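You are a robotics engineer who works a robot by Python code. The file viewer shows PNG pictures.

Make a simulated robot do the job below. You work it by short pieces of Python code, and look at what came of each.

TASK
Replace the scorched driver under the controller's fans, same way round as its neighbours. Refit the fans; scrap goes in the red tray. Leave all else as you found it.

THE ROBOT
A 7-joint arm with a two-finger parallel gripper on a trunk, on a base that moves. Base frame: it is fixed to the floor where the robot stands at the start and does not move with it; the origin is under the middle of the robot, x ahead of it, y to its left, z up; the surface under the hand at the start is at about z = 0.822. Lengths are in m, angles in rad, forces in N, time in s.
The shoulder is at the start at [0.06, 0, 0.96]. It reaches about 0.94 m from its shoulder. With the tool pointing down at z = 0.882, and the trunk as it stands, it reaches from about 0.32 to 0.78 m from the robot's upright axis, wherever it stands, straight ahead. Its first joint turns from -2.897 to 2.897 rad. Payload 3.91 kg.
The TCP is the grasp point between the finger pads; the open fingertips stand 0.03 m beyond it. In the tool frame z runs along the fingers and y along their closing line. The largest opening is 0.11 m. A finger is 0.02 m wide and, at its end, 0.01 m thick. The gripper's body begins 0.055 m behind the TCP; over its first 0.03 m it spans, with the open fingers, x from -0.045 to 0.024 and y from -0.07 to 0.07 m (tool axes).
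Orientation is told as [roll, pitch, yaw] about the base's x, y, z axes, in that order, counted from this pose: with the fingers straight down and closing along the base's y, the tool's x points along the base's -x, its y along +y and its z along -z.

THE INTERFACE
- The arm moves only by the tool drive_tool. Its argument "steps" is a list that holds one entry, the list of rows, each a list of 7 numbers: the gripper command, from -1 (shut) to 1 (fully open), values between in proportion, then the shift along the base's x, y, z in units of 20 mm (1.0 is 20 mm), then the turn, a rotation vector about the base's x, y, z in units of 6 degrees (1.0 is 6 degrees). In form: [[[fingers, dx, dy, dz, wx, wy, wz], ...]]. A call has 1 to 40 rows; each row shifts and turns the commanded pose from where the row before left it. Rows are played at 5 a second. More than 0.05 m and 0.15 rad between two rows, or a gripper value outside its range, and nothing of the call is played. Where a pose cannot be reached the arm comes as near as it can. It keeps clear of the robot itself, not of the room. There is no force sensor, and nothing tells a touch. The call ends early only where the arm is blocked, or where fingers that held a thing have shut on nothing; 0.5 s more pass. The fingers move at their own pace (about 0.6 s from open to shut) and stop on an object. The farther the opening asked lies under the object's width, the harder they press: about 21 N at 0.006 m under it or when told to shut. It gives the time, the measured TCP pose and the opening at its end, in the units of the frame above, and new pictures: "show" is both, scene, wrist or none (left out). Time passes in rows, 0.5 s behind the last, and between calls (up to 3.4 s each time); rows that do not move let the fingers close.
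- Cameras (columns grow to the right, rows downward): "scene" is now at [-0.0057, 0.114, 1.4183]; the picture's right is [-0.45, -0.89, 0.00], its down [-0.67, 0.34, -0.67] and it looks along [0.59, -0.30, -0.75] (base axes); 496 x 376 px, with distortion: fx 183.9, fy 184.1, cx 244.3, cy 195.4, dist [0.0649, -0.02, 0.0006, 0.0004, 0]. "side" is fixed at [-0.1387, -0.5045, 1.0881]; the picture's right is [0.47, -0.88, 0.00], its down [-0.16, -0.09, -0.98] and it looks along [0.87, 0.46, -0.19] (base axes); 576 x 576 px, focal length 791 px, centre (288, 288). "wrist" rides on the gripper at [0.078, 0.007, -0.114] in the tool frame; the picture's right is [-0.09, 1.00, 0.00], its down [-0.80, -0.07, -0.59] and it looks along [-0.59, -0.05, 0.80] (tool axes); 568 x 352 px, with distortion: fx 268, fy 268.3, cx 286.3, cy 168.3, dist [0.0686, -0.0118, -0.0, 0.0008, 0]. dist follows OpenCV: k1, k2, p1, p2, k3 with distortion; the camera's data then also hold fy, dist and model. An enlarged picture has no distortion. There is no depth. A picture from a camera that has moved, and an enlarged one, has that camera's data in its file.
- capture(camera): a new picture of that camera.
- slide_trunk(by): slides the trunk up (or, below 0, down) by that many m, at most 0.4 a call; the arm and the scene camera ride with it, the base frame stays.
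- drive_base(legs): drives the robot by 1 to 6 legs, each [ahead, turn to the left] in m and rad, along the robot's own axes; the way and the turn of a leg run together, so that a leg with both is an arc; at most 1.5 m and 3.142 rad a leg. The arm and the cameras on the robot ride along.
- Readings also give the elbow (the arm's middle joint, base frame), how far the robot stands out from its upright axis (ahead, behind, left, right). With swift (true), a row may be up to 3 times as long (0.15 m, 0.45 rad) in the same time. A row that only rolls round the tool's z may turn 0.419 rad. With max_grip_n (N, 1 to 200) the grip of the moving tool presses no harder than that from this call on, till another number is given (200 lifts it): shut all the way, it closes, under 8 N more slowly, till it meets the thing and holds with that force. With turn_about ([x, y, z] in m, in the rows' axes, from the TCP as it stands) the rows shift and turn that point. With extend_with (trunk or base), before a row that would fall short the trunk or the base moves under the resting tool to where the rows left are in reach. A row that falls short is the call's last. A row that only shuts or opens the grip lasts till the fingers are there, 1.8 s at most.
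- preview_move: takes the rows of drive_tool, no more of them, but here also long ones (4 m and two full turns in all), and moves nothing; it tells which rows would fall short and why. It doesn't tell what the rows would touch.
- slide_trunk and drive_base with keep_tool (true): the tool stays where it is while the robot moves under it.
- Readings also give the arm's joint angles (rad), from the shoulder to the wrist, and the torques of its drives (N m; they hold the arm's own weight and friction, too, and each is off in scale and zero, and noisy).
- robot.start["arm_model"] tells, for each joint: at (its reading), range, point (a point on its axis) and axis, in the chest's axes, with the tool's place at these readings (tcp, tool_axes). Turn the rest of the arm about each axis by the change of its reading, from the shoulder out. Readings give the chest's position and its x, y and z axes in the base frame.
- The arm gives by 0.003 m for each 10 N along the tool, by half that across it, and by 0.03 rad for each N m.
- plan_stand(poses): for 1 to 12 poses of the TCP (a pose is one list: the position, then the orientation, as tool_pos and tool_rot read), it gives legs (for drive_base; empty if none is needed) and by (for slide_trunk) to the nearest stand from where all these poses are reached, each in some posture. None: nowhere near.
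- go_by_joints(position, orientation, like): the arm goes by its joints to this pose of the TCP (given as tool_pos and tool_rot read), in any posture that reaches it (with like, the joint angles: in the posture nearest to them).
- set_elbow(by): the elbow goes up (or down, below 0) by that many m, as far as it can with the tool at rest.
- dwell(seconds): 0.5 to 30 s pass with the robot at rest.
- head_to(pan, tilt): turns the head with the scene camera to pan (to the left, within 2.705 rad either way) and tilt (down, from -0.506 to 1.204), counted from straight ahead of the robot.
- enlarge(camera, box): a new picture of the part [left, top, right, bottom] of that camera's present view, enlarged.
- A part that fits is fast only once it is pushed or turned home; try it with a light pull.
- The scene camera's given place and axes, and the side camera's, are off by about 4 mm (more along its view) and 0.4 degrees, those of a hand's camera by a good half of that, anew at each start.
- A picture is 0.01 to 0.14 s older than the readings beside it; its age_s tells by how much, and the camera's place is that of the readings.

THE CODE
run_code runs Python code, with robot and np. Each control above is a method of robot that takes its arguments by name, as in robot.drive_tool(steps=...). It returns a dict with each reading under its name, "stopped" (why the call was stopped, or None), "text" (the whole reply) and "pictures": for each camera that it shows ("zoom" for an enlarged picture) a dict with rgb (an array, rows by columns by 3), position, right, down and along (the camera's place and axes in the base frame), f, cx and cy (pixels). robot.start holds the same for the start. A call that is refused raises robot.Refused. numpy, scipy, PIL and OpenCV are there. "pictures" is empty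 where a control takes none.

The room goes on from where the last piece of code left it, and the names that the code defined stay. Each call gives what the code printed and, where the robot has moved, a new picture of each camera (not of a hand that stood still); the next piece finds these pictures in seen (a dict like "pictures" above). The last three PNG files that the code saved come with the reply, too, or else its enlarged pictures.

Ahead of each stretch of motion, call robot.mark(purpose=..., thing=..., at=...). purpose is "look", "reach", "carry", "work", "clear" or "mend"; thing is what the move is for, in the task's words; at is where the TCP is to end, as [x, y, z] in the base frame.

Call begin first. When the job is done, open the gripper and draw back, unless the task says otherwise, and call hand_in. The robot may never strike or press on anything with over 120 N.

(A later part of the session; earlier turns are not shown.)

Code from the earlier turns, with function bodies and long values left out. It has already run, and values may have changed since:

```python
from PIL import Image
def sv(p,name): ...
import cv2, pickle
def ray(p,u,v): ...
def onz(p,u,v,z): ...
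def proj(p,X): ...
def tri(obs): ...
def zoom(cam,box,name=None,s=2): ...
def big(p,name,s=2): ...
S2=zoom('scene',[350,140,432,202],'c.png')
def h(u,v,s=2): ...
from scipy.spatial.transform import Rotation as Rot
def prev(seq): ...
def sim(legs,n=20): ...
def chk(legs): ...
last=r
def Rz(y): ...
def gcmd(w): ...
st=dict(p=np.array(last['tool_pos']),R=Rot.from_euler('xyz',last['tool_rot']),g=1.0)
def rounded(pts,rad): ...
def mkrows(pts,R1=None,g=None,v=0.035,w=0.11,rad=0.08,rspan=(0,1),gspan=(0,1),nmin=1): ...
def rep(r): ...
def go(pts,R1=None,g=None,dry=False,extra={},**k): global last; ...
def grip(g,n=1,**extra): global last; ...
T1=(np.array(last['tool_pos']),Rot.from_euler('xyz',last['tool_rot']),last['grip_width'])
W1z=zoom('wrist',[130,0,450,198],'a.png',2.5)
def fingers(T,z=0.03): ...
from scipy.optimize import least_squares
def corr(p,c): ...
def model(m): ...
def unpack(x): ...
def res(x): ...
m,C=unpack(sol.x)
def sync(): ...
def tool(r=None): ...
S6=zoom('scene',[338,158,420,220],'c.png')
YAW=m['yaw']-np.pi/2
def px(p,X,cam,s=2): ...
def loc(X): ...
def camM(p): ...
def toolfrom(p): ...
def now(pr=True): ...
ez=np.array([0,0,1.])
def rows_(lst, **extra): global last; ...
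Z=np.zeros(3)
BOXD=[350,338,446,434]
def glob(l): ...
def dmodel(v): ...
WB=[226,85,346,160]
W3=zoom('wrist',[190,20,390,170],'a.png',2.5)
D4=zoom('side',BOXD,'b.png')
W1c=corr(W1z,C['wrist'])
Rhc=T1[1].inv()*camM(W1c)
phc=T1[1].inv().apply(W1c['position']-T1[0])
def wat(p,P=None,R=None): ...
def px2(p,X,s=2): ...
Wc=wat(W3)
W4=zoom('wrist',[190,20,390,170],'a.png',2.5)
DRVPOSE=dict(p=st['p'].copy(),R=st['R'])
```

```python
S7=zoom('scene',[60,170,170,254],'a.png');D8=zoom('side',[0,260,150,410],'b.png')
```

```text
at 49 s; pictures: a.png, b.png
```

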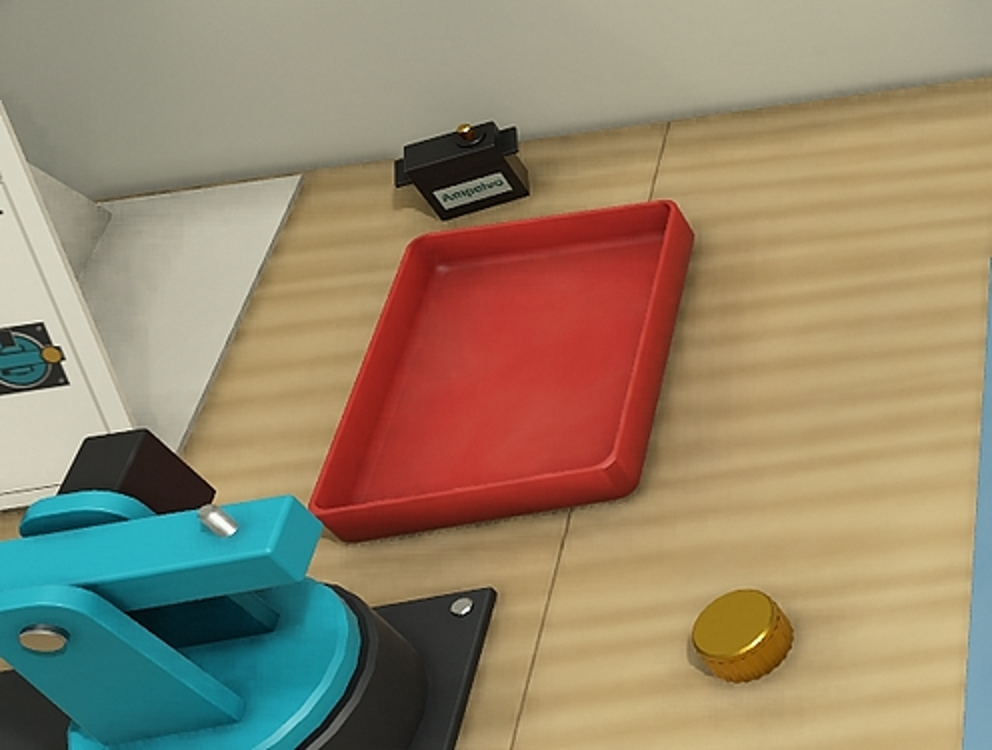

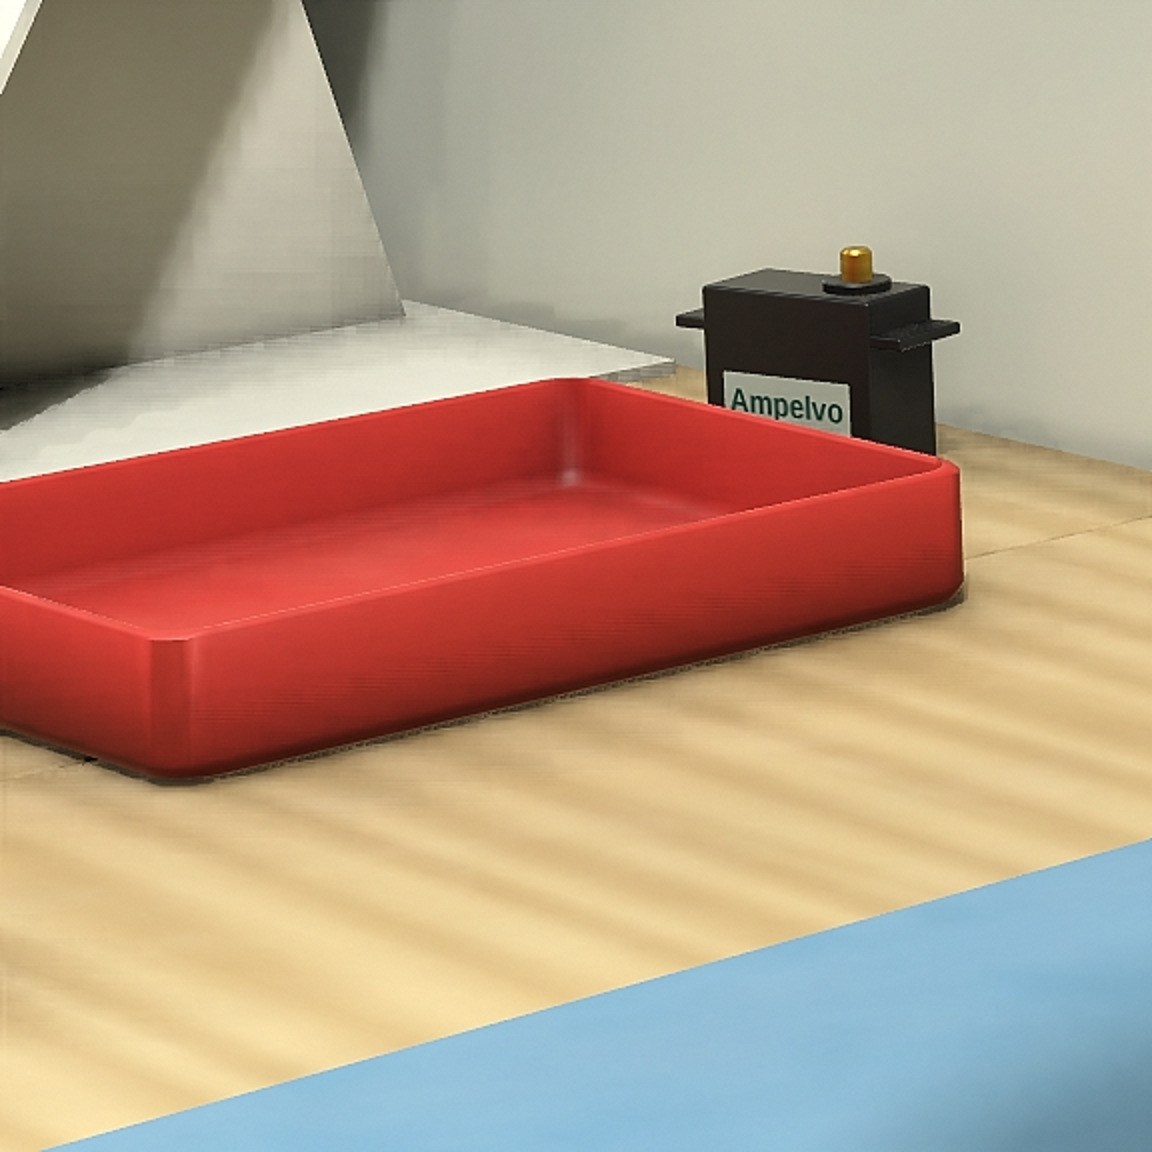

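```python
S7c=corr(S7,C['scene']);D8c=corr(D8,C['side'])
for a,b in [((612,464),(168,640)),((672,202),(955,464)),((414,239),(572,378)),((631,494),(175,779))]: print(tri([(S7c,*h(*a)),(D8c,*h(*b))]))
print(onz(S7c,*h(312,509),0.843))
for z in (0.88,0.9,0.92): print('toy',onz(S7c,*h(292,495),z).round(3),onz(S7c,*h(145,430),z-0.04).round(3))
print('poster base',onz(S7c,*h(165,480),0.822))
TR=np.array([0.598,0.238,0.868])
a=st['p']+ez*0.045;b=TR.copy();b[2]=a[2]
go([a,b,TR],Rz(YAW+0.1),dry=True,rad=0.06)
print(np.linalg.norm(TR[:2]-[-0.0447+0.0578,-0.1455-0.016]))
```

```text
(array([0.52987085, 0.21041127, 0.84544631]), [0.0004954926569792704, 0.0004954926569793048])
(array([0.68105463, 0.17862715, 0.8456336 ]), [0.0006433875846588043, 0.0006433875846587514])
(array([0.7063579 , 0.29035197, 0.84500315]), [0.0007118251832141684, 0.0007118251832140843])
(array([0.53136885, 0.21247072, 0.82233073]), [0.00045500572704254756, 0.00045500572704254723])
[0.5584701  0.32414485 0.843     ]
toy [0.533 0.31  0.88 ] [0.636 0.394 0.84 ]
toy [0.513 0.298 0.9  ] [0.614 0.38  0.86 ]
toy [0.493 0.287 0.92 ] [0.592 0.366 0.88 ]
poster base [0.62190204 0.39495909 0.822     ]
22 rows; preview: every row is in reach
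0.7083136734526589
at 49 s; pictures: scene, wrist, side
```

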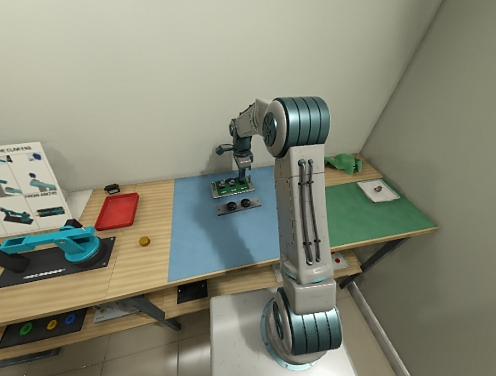

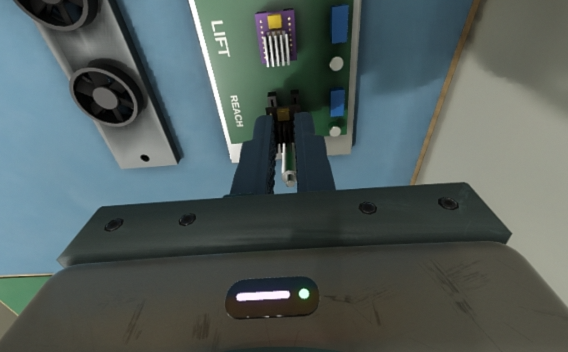

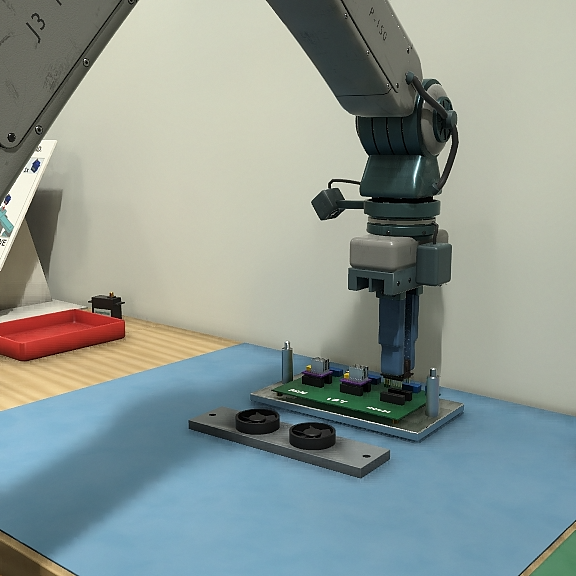

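```python
TR=np.array([0.585,0.238,0.8685])
robot.mark(purpose='carry',thing="scorched driver",at=list(map(float,TR)))
a=st['p']+ez*0.05;b=TR.copy();b[2]=0.92
go([a,b,TR],Rz(YAW+0.1),rad=0.05,v=0.035);now()
W7=zoom('wrist',[130,0,450,198],'a.png',2);S8=zoom('scene',[60,150,190,249],'b.png')
```

```text
stopped None | t 53.8 pos [0.586, 0.2411, 0.8681] rot [0.003, 0.002, -1.618] w 0.0114 | cmd [0.585  0.238  0.8685] [ 0.     0.    -1.613]
  q [-0.801, 1.065, 0.234, 0.74, -0.208, 1.347, 2.307] tau [0.45, -28.41, 3.63, -12.09, -0.13, -0.02, 0.06] chest [-0.0446, -0.1434, 0.9604]
now [0.5882 0.2407 0.8696] [ 0.0043  0.0057 -1.6201] loc [-38.62 448.77 869.62] | cmd loc [-41.41 445.64 868.5 ] [ 0.      0.     -1.6135]
at 54 s; pictures: scene, wrist, side, a.png, b.png
```

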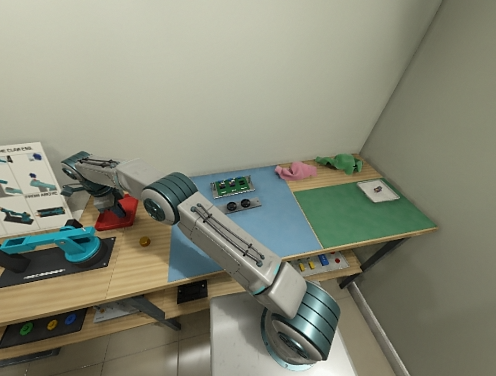

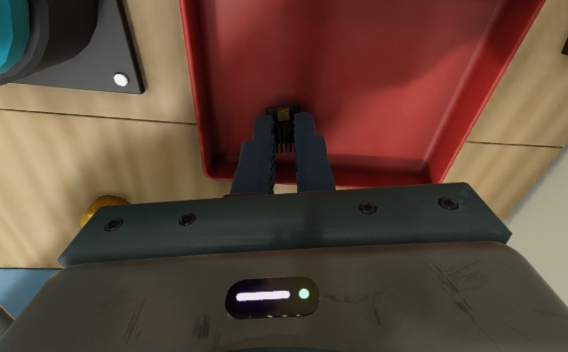

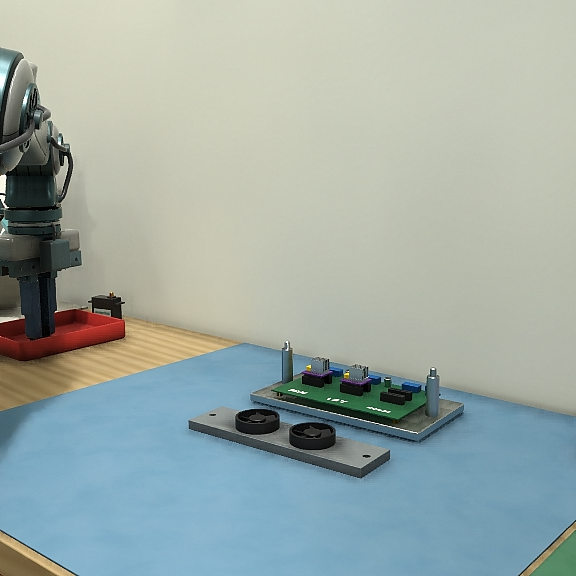

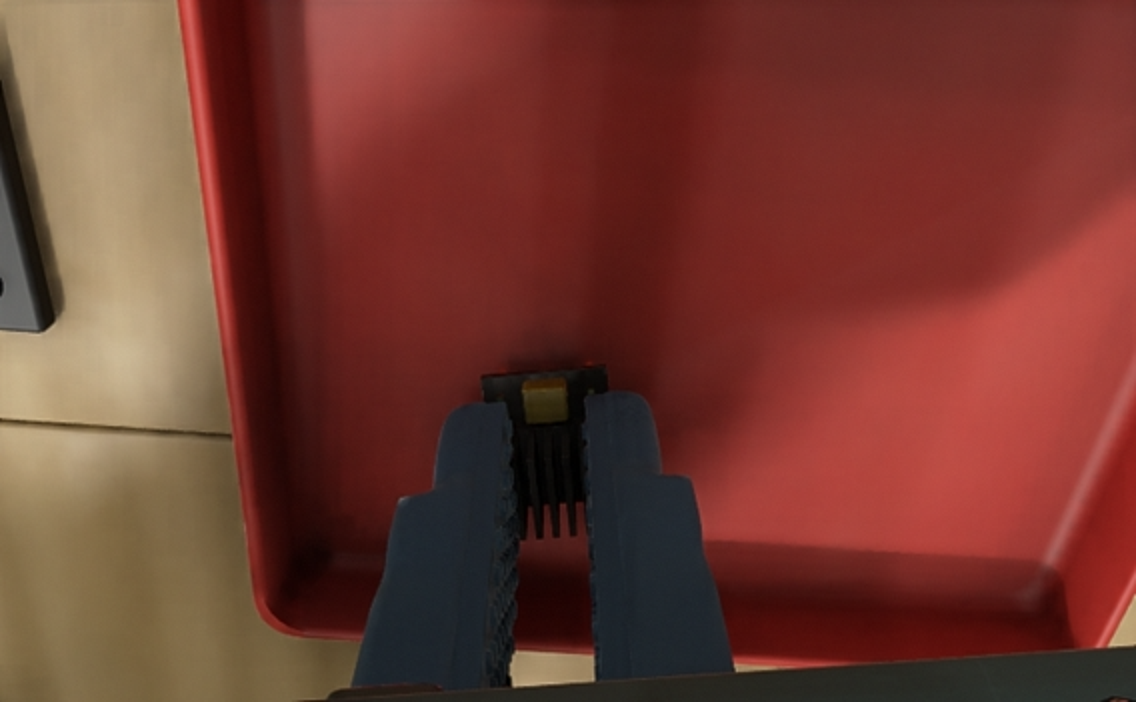

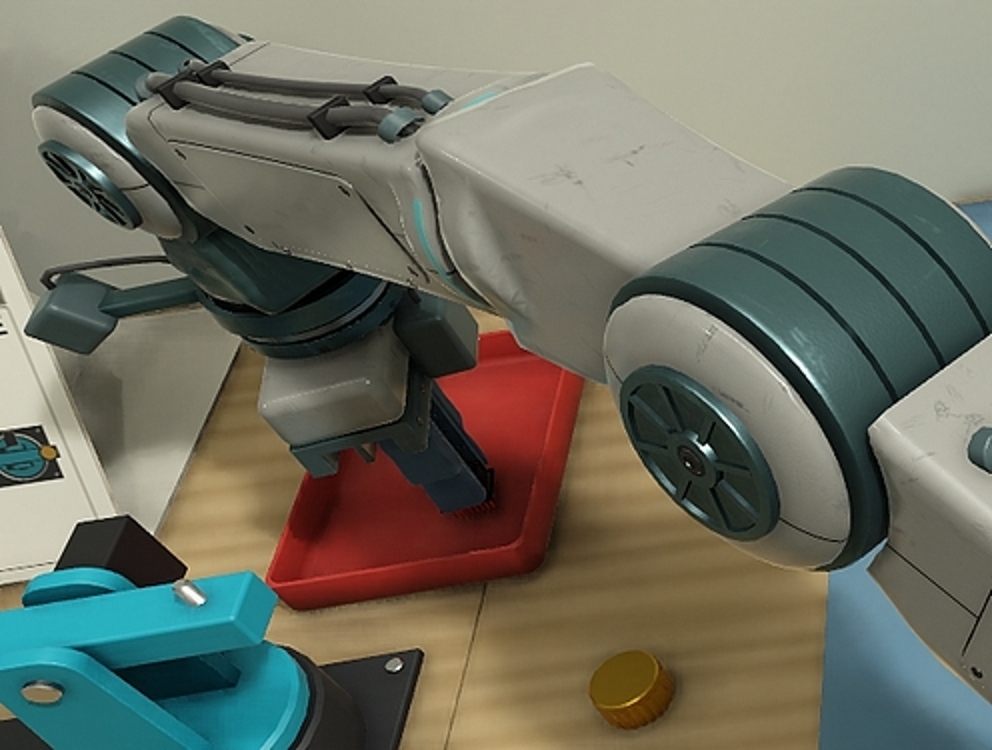

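```python
robot.mark(purpose='clear',thing="scorched driver",at=list(map(float,TR)))
grip(gcmd(0.028))
S9=zoom('scene',[338,158,420,220])
im=Image.fromarray(S9['rgb'].astype(np.uint8)).crop((200,150,300,225)).resize((1000,750),Image.BICUBIC);im.save('a.png')
S2c=corr(S2,C['scene']);S6c=corr(S6,C['scene'])
for a,b in [((427,378),(439,374)),((474,408),(487,409)),((519,388),(538,388))]:
    print(tri([(S2c,*h(*a)),(S6c,*h(*b))]),onz(S2c,*h(*a),0.8355).round(4),onz(S6c,*h(*b),0.8355).round(4))
e1=onz(S6c,*h(305,0),0.822);e2=onz(S6c,*h(990,648),0.822);print(e1,e2)
W8=zoom('wrist',[130,0,450,198],'b.png',2)
```

```text
stopped None | t 54.7 pos [0.5858, 0.2406, 0.8686] rot [0.003, 0.002, -1.618] w 0.0283 | cmd [0.585  0.238  0.8685] [ 0.     0.    -1.613]
  q [-0.799, 1.063, 0.234, 0.744, -0.208, 1.347, 2.307] tau [0.18, -27.19, 3.51, -12.51, -0.13, -0.11, 0.06] chest [-0.0446, -0.1434, 0.9604]
(array([ 0.28307557, -0.75777187,  0.84109648]), [9.489013595726309e-05, 9.489013595725864e-05]) [ 0.286  -0.7663  0.8355] [ 0.2858 -0.7649  0.8355]
(array([ 0.26438578, -0.76102936,  0.83929804]), [0.00018465271498555199, 0.00018465271498568247]) [ 0.2664 -0.7669  0.8355] [ 0.266  -0.7658  0.8355]
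(array([ 0.26406247, -0.78634287,  0.83945552]), [8.058462078855083e-05, 8.05846207886378e-05]) [ 0.266  -0.7925  0.8355] [ 0.2658 -0.7916  0.8355]
[ 0.48415227 -0.92264931  0.822     ] [ 0.12394637 -0.8421288   0.822     ]
at 55 s; pictures: scene, wrist, side, a.png, b.png
```

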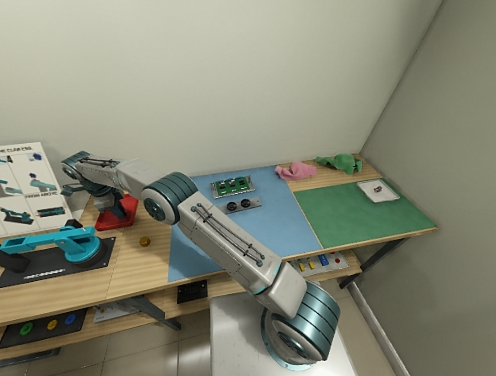

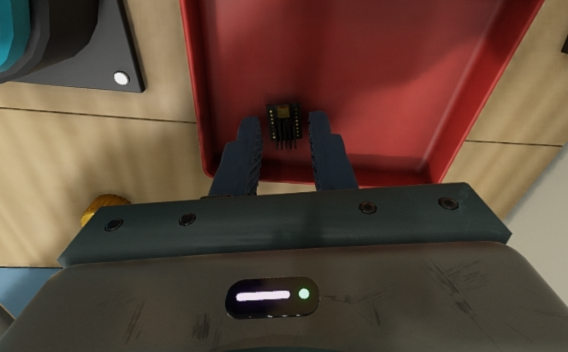

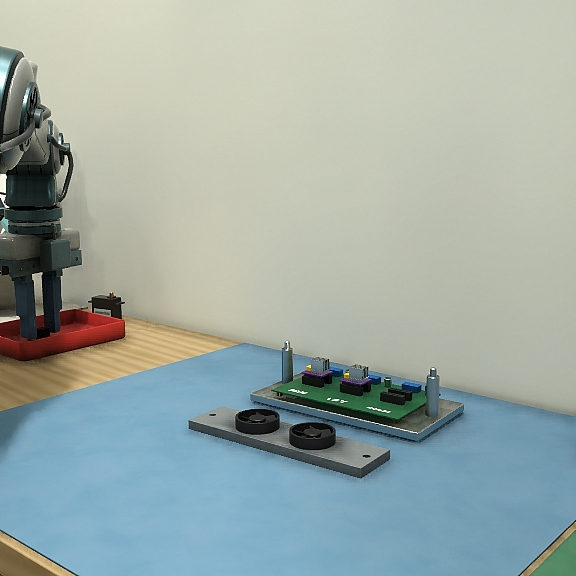

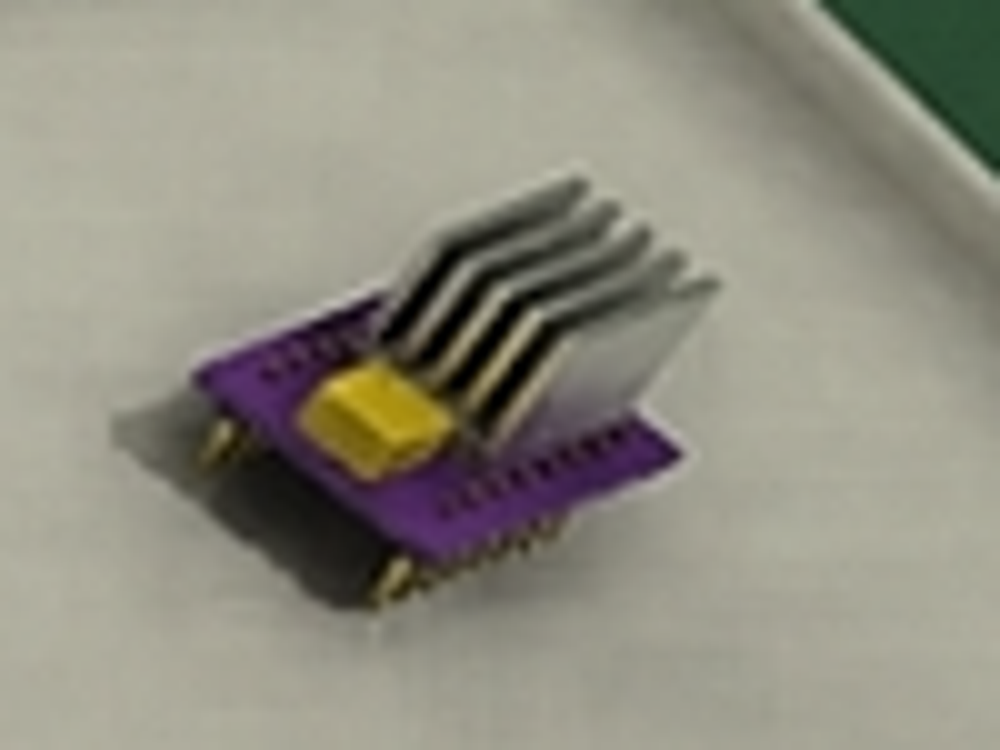

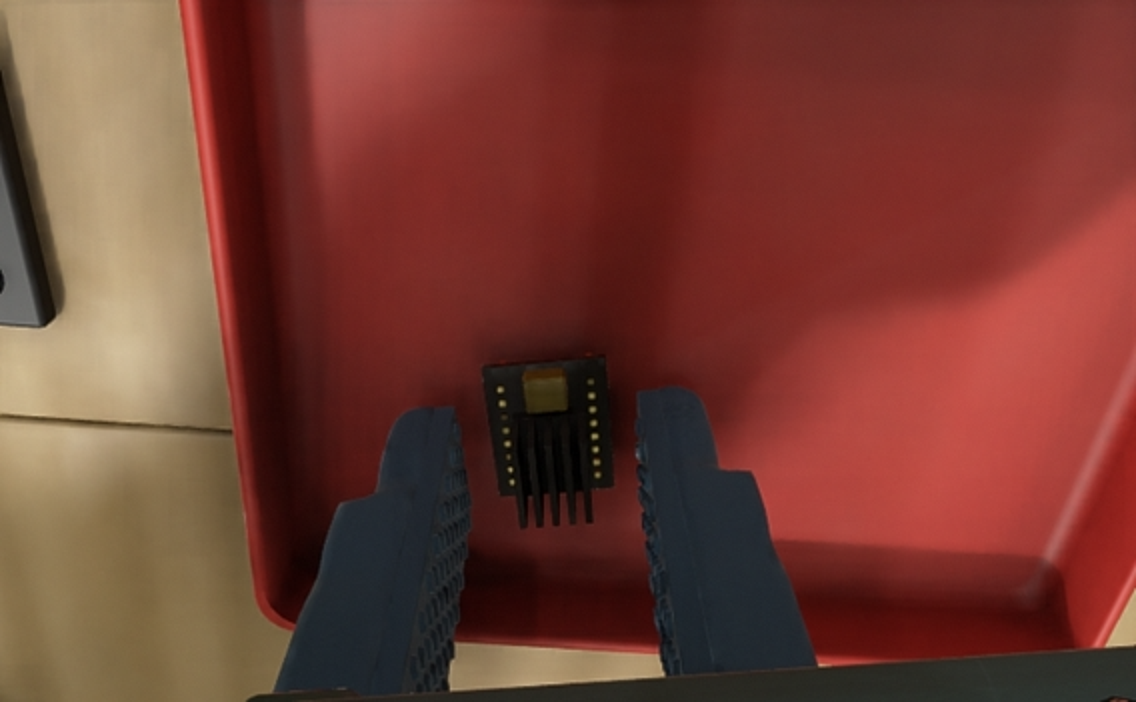

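```python
SP=np.array([0.275,-0.776,0.869])
robot.mark(purpose='reach',thing="new driver",at=list(map(float,SP)))
a=st['p']+np.array([-0.002,-0.004,0.06]);b=SP.copy();b[2]=0.945;c=SP.copy();c[2]=0.895
go([a,b,c],Rz(-np.pi/2),gcmd(0.028),rad=0.05,v=0.042);now()
W9=zoom('wrist',[190,20,390,170],'a.png',2.5);S10=zoom('scene',[338,150,420,212],'b.png')
```

```text
stopped None | t 62.2 pos [0.2764, -0.7741, 0.8955] rot [0.0, 0.002, -1.572] w 0.0283 | cmd [ 0.275 -0.776  0.895] [ 0.     0.    -1.571]
  q [0.86, 0.906, -0.066, 0.962, 0.056, 1.278, 0.382] tau [0.13, -26.66, 2.12, -12.02, -0.13, -0.13, 0.1] chest [-0.0458, -0.1448, 0.9602]
now [ 0.2796 -0.7739  0.8957] [ 0.0002  0.0028 -1.5733] loc [-199.81 -599.38  895.67] | cmd loc [-204.08 -602.13  895.  ] [ 0.      0.     -1.5708]
at 62 s; pictures: scene, wrist, side, a.png, b.png
```

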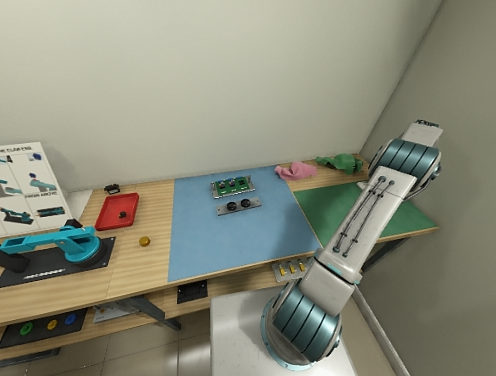

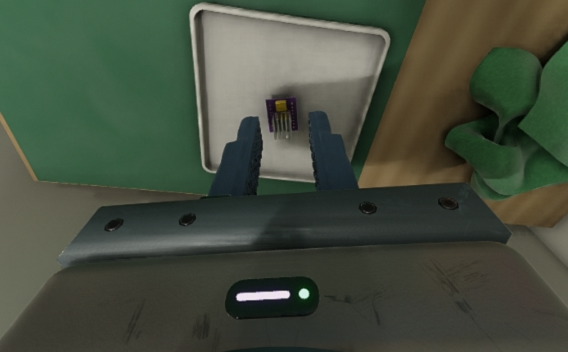

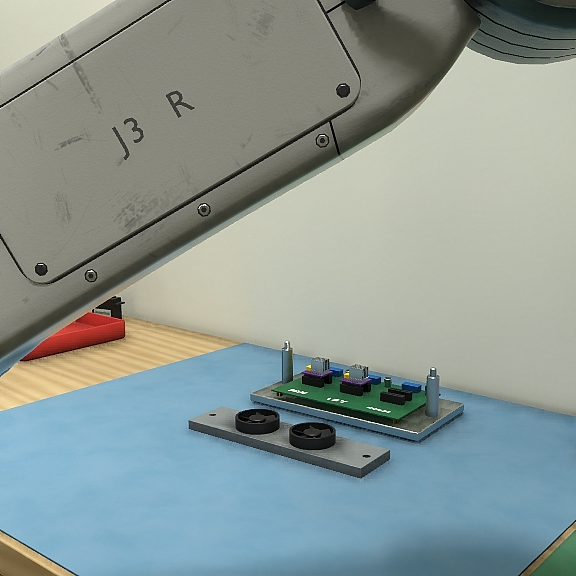

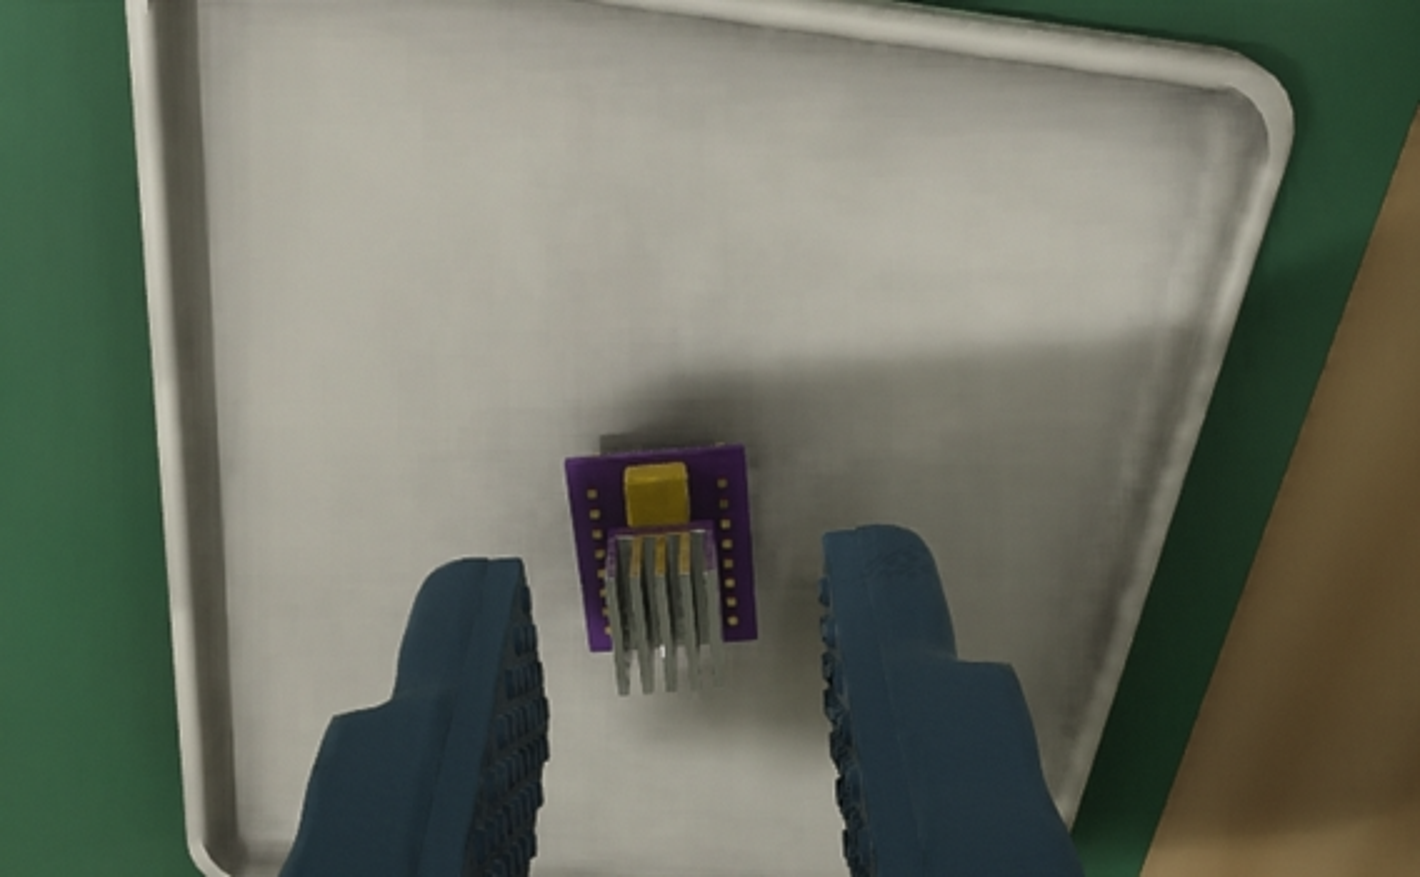

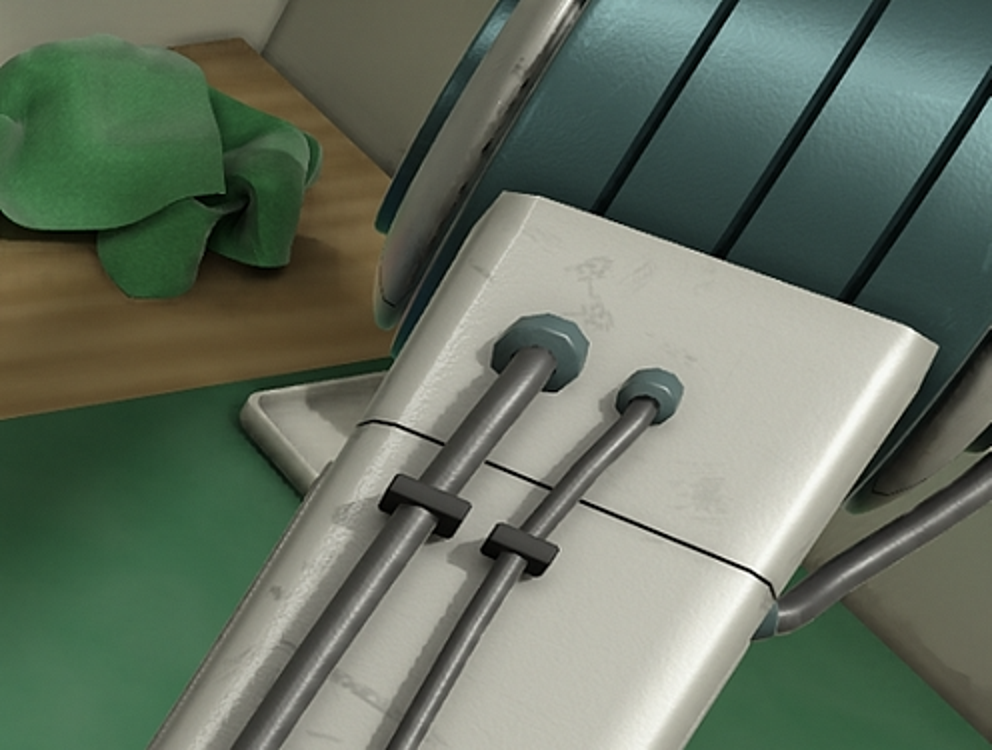

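```python
RH=Rz(-np.pi/2)   # hand-aligned frame: x = closing line (toward wall), y = toward camera, z up
def hcam(p): return wat(p,np.zeros(3),RH)
def blob(p,uv,r=3):
    im=p['rgb'].astype(float);y=im[...,1]*1.0+0.3*im[...,0]-0.6*im[...,2]
    u,v=uv
    for _ in range(4):
        pa=cv2.getRectSubPix(y.astype(np.float32),(2*r+1,2*r+1),(float(u),float(v)))
        w=np.clip(pa-(np.median(pa)*0.6+pa.max()*0.4),0,None);g=np.arange(-r,r+1)
        u+=(w.sum(0)@g)/w.sum();v+=(w.sum(1)@g)/w.sum()
    return np.array([u,v])
def pin(sx,i): return np.array([sx*7.62,8.89-2.54*i,1.2])
def crn(sx,sy): return np.array([sx*10.3,sy*12.25,0])
def fitdrv(p,obs,free=4):
    c=hcam(p)
    def f(v):
        R=Rot.from_euler('xyz',[v[4] if free>4 else 0,0,v[3]])
        return np.concatenate([(proj(c,(R.apply(X)+v[:3])/1000)[0]-uv)/s for X,uv,s in obs])
    s=least_squares(f,[0,0,-40,0,0][:free]);sd=np.sqrt(np.diag(np.linalg.inv(s.jac.T@s.jac)))
    print('pose',s.x.round(3),'sd',sd.round(3),'rms',np.sqrt((s.fun**2).mean()).round(2));return s.x
def auto(p,corners,pins,s=2.5,r=3,free=4):
    obs=[(crn(*k),np.array(h(*uv,s)),0.5) for k,uv in corners.items()]
    v=fitdrv(p,obs);c=hcam(p)
    for sx,i in pins:
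        uv=proj(c,(Rz(v[3]).apply(pin(sx,i))+v[:3])/1000)[0];obs.append((pin(sx,i),blob(p,uv,r),0.2))
    return fitdrv(p,obs,free)
allp=[(sx,i) for sx in(1,-1) for i in range(8)]
auto(W3,{(-1,1):(567,455),(1,1):(757,439),(1,-1):(770,641),(-1,-1):(593,656)},allp)
auto(W4,{(-1,1):(567,513),(1,1):(776,496),(1,-1):(789,711),(-1,-1):(596,726)},allp[:14])
v9=auto(W9,{(-1,1):(565,461),(1,1):(745,447),(1,-1):(757,639),(-1,-1):(590,651)},allp[:12])
W9b=zoom('wrist',[236,85,331,144],'a.png',2.5)
c9=hcam(W9b)
v9b=auto(W9b,{k:px2(c9,(Rz(v9[3]).apply(crn(*k))+v9[:3])/1000,2.5) for k in [(-1,1),(1,1),(1,-1),(-1,-1)]},allp[:12],r=6)
```

```text
pose [ -1.035  -0.284 -50.271  -0.   ] sd [0.08  0.352 0.757 0.005] rms 0.45
pose [ -1.229  -1.04  -51.802   0.004] sd [0.019 0.112 0.237 0.001] rms 0.86
pose [  0.288   0.872 -32.415   0.   ] sd [0.071 0.322 0.627 0.004] rms 0.31
pose [ -0.008   0.062 -34.039   0.005] sd [0.017 0.109 0.213 0.001] rms 1.01
pose [ -2.417  -4.661 -59.402  -0.006] sd [0.088 0.393 0.843 0.005] rms 0.15
pose [ -2.639  -5.977 -61.902  -0.002] sd [0.022 0.146 0.315 0.002] rms 0.78
pose [ -2.63   -5.945 -61.835  -0.003] sd [0.036 0.162 0.346 0.002] rms 0.17
pose [ -2.59   -6.054 -61.847  -0.002] sd [0.009 0.058 0.126 0.001] rms 1.12
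at 62 s; pictures: a.png
```

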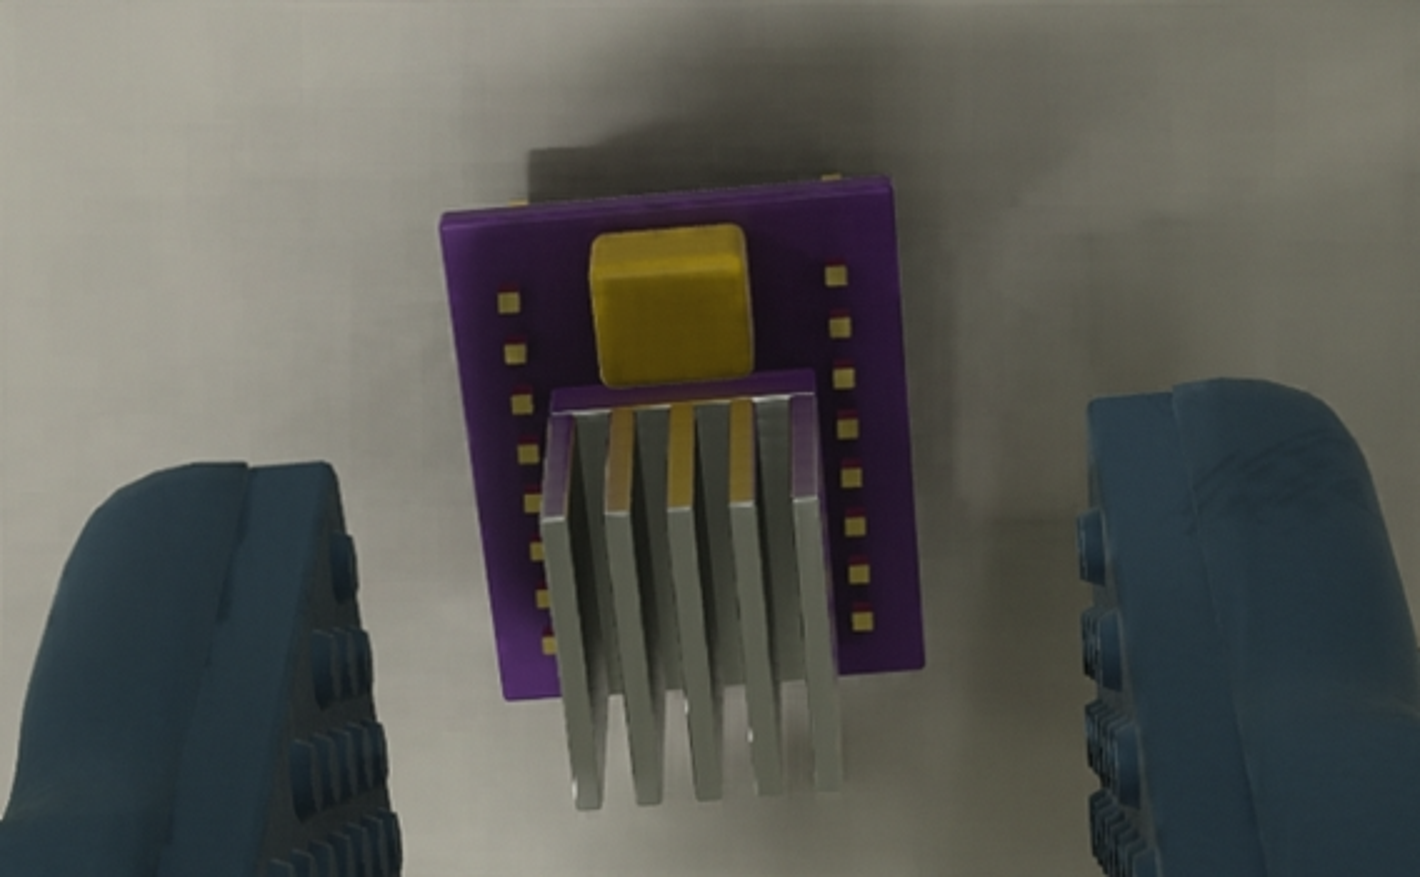

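```python
t=st['p']+np.array([-0.0026,-0.006,-0.0266])
go([t+ez*0.012,t],g=gcmd(0.02),v=0.008,rad=0.008);now()
W10=zoom('wrist',[190,20,390,170],'a.png',2.5)
```

```text
stopped None | t 63.7 pos [0.2747, -0.7804, 0.8678] rot [0.0, 0.002, -1.572] w 0.0201 | cmd [ 0.2724 -0.782   0.8684] [ 0.     0.    -1.571]
  q [0.867, 0.942, -0.066, 0.969, 0.058, 1.234, 0.374] tau [0.21, -26.89, 2.12, -11.93, -0.13, -0.12, 0.09] chest [-0.0458, -0.1448, 0.9603]
now [ 0.2769 -0.7807  0.87  ] [ 0.0016  0.0025 -1.5728] loc [-201.52 -606.52  869.98] | cmd loc [-205.8  -608.44  868.4 ] [ 0.      0.     -1.5708]
at 64 s; pictures: scene, wrist, side, a.png
```

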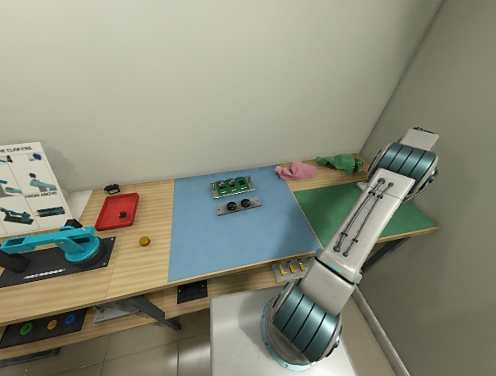

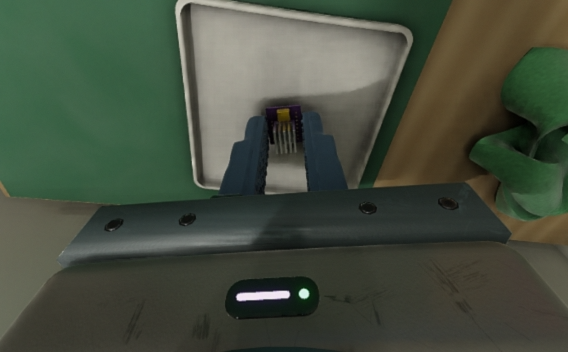

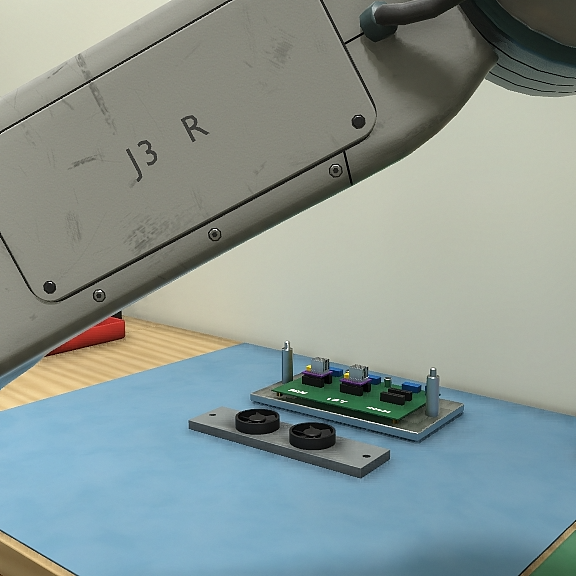

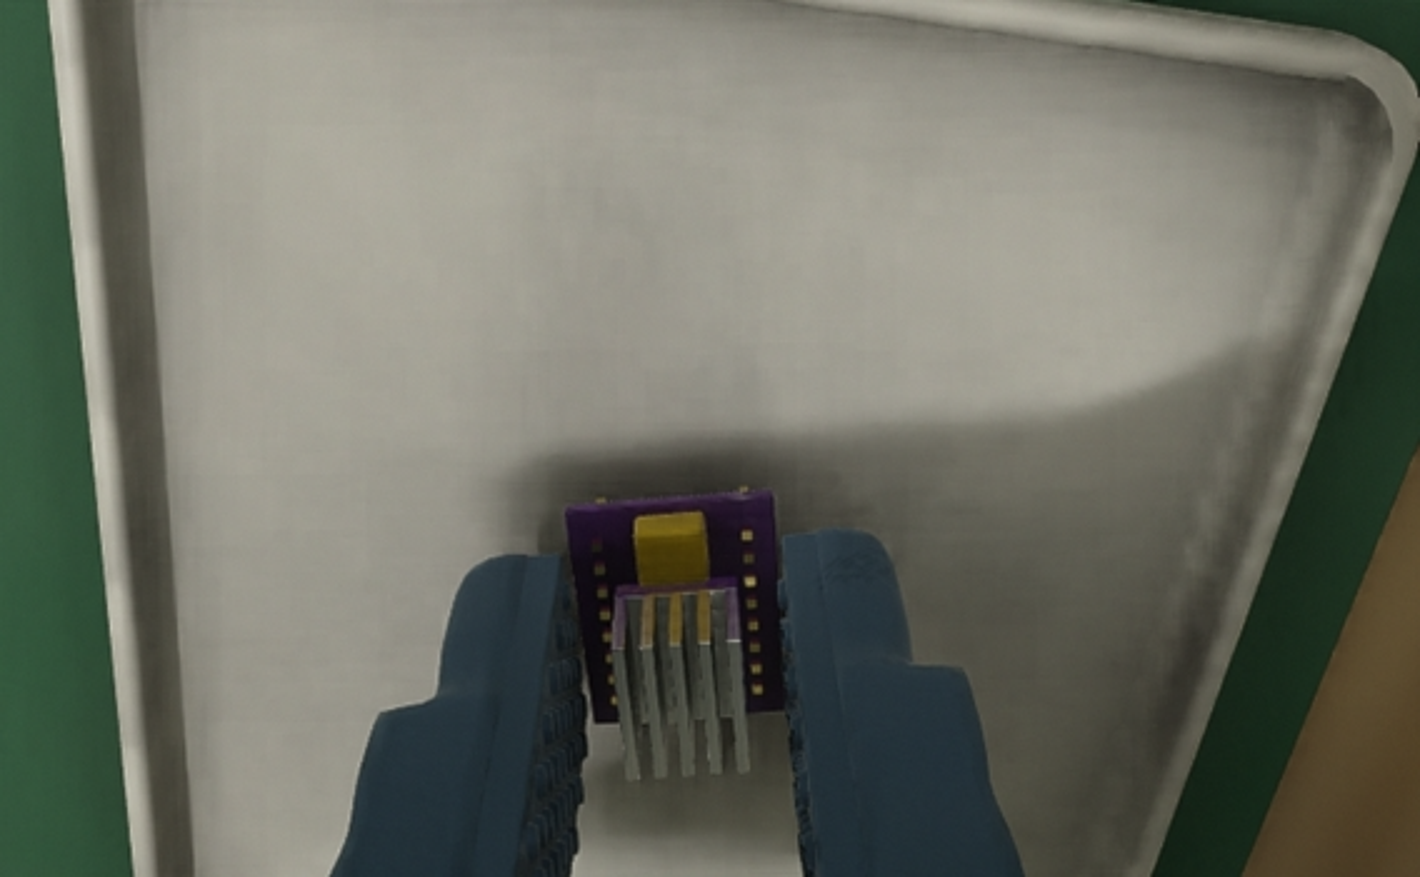

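```python
grip(-1,1)
W11=zoom('wrist',WB,'c.png',2)
assert 0.009<last['grip_width']<0.0135
robot.mark(purpose='carry',thing="new driver",at=list(map(float,DRVPOSE['p'])))
a=st['p'].copy();a[2]=0.945;b=DRVPOSE['p'].copy();b[2]=0.955
rows,p1,R1,g=mkrows([a,b,DRVPOSE['p']+ez*0.016],DRVPOSE['R'],rad=0.04,v=0.033,rspan=(0.1,0.85))
rows+=[[-1,0,0,-0.15,0,0,0],[-1,0,0,-0.1,0,0,0]]
print(len(rows),robot.preview_move(steps=[rows])['text'])
rows_([(-1,np.array(r[1:4])*0.02,np.array(r[4:])*np.radians(6)) for r in rows]);now()
W12=zoom('wrist',[190,20,390,170],'a.png',2.5);W12b=zoom('wrist',WB);D9=zoom('side',BOXD,'b.png')
```

```text
stopped None | t 64.2 pos [0.2747, -0.7806, 0.8676] rot [0.0, 0.002, -1.572] w 0.0112 | cmd [ 0.2724 -0.782   0.8684] [ 0.     0.    -1.571]
  q [0.867, 0.942, -0.066, 0.967, 0.058, 1.234, 0.374] tau [0.37, -26.37, 2.12, -12.28, -0.15, -0.08, 0.07] chest [-0.0458, -0.1448, 0.9602]
30 every row is in reach
stopped None | t 70.5 pos [0.5574, -0.2539, 0.8939] rot [0.005, 0.006, -1.714] w 0.0112 | cmd [ 0.5556 -0.2558  0.8947] [ 0.     0.    -1.713]
  q [-0.063, 0.574, 0.054, 1.578, -0.026, 0.986, 1.56] tau [0.24, -20.35, 2.67, -11.03, -0.13, -0.13, 0.08] chest [-0.0457, -0.1446, 0.9603]
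now [ 0.5608 -0.2552  0.8947] [ 0.0059  0.0082 -1.7118] loc [  4.73 -45.97 894.72] | cmd loc [ -0.3 -47.3 894.7] [ 0.      0.     -1.7135]
at 71 s; pictures: scene, wrist, side, c.png, a.png, b.png
```

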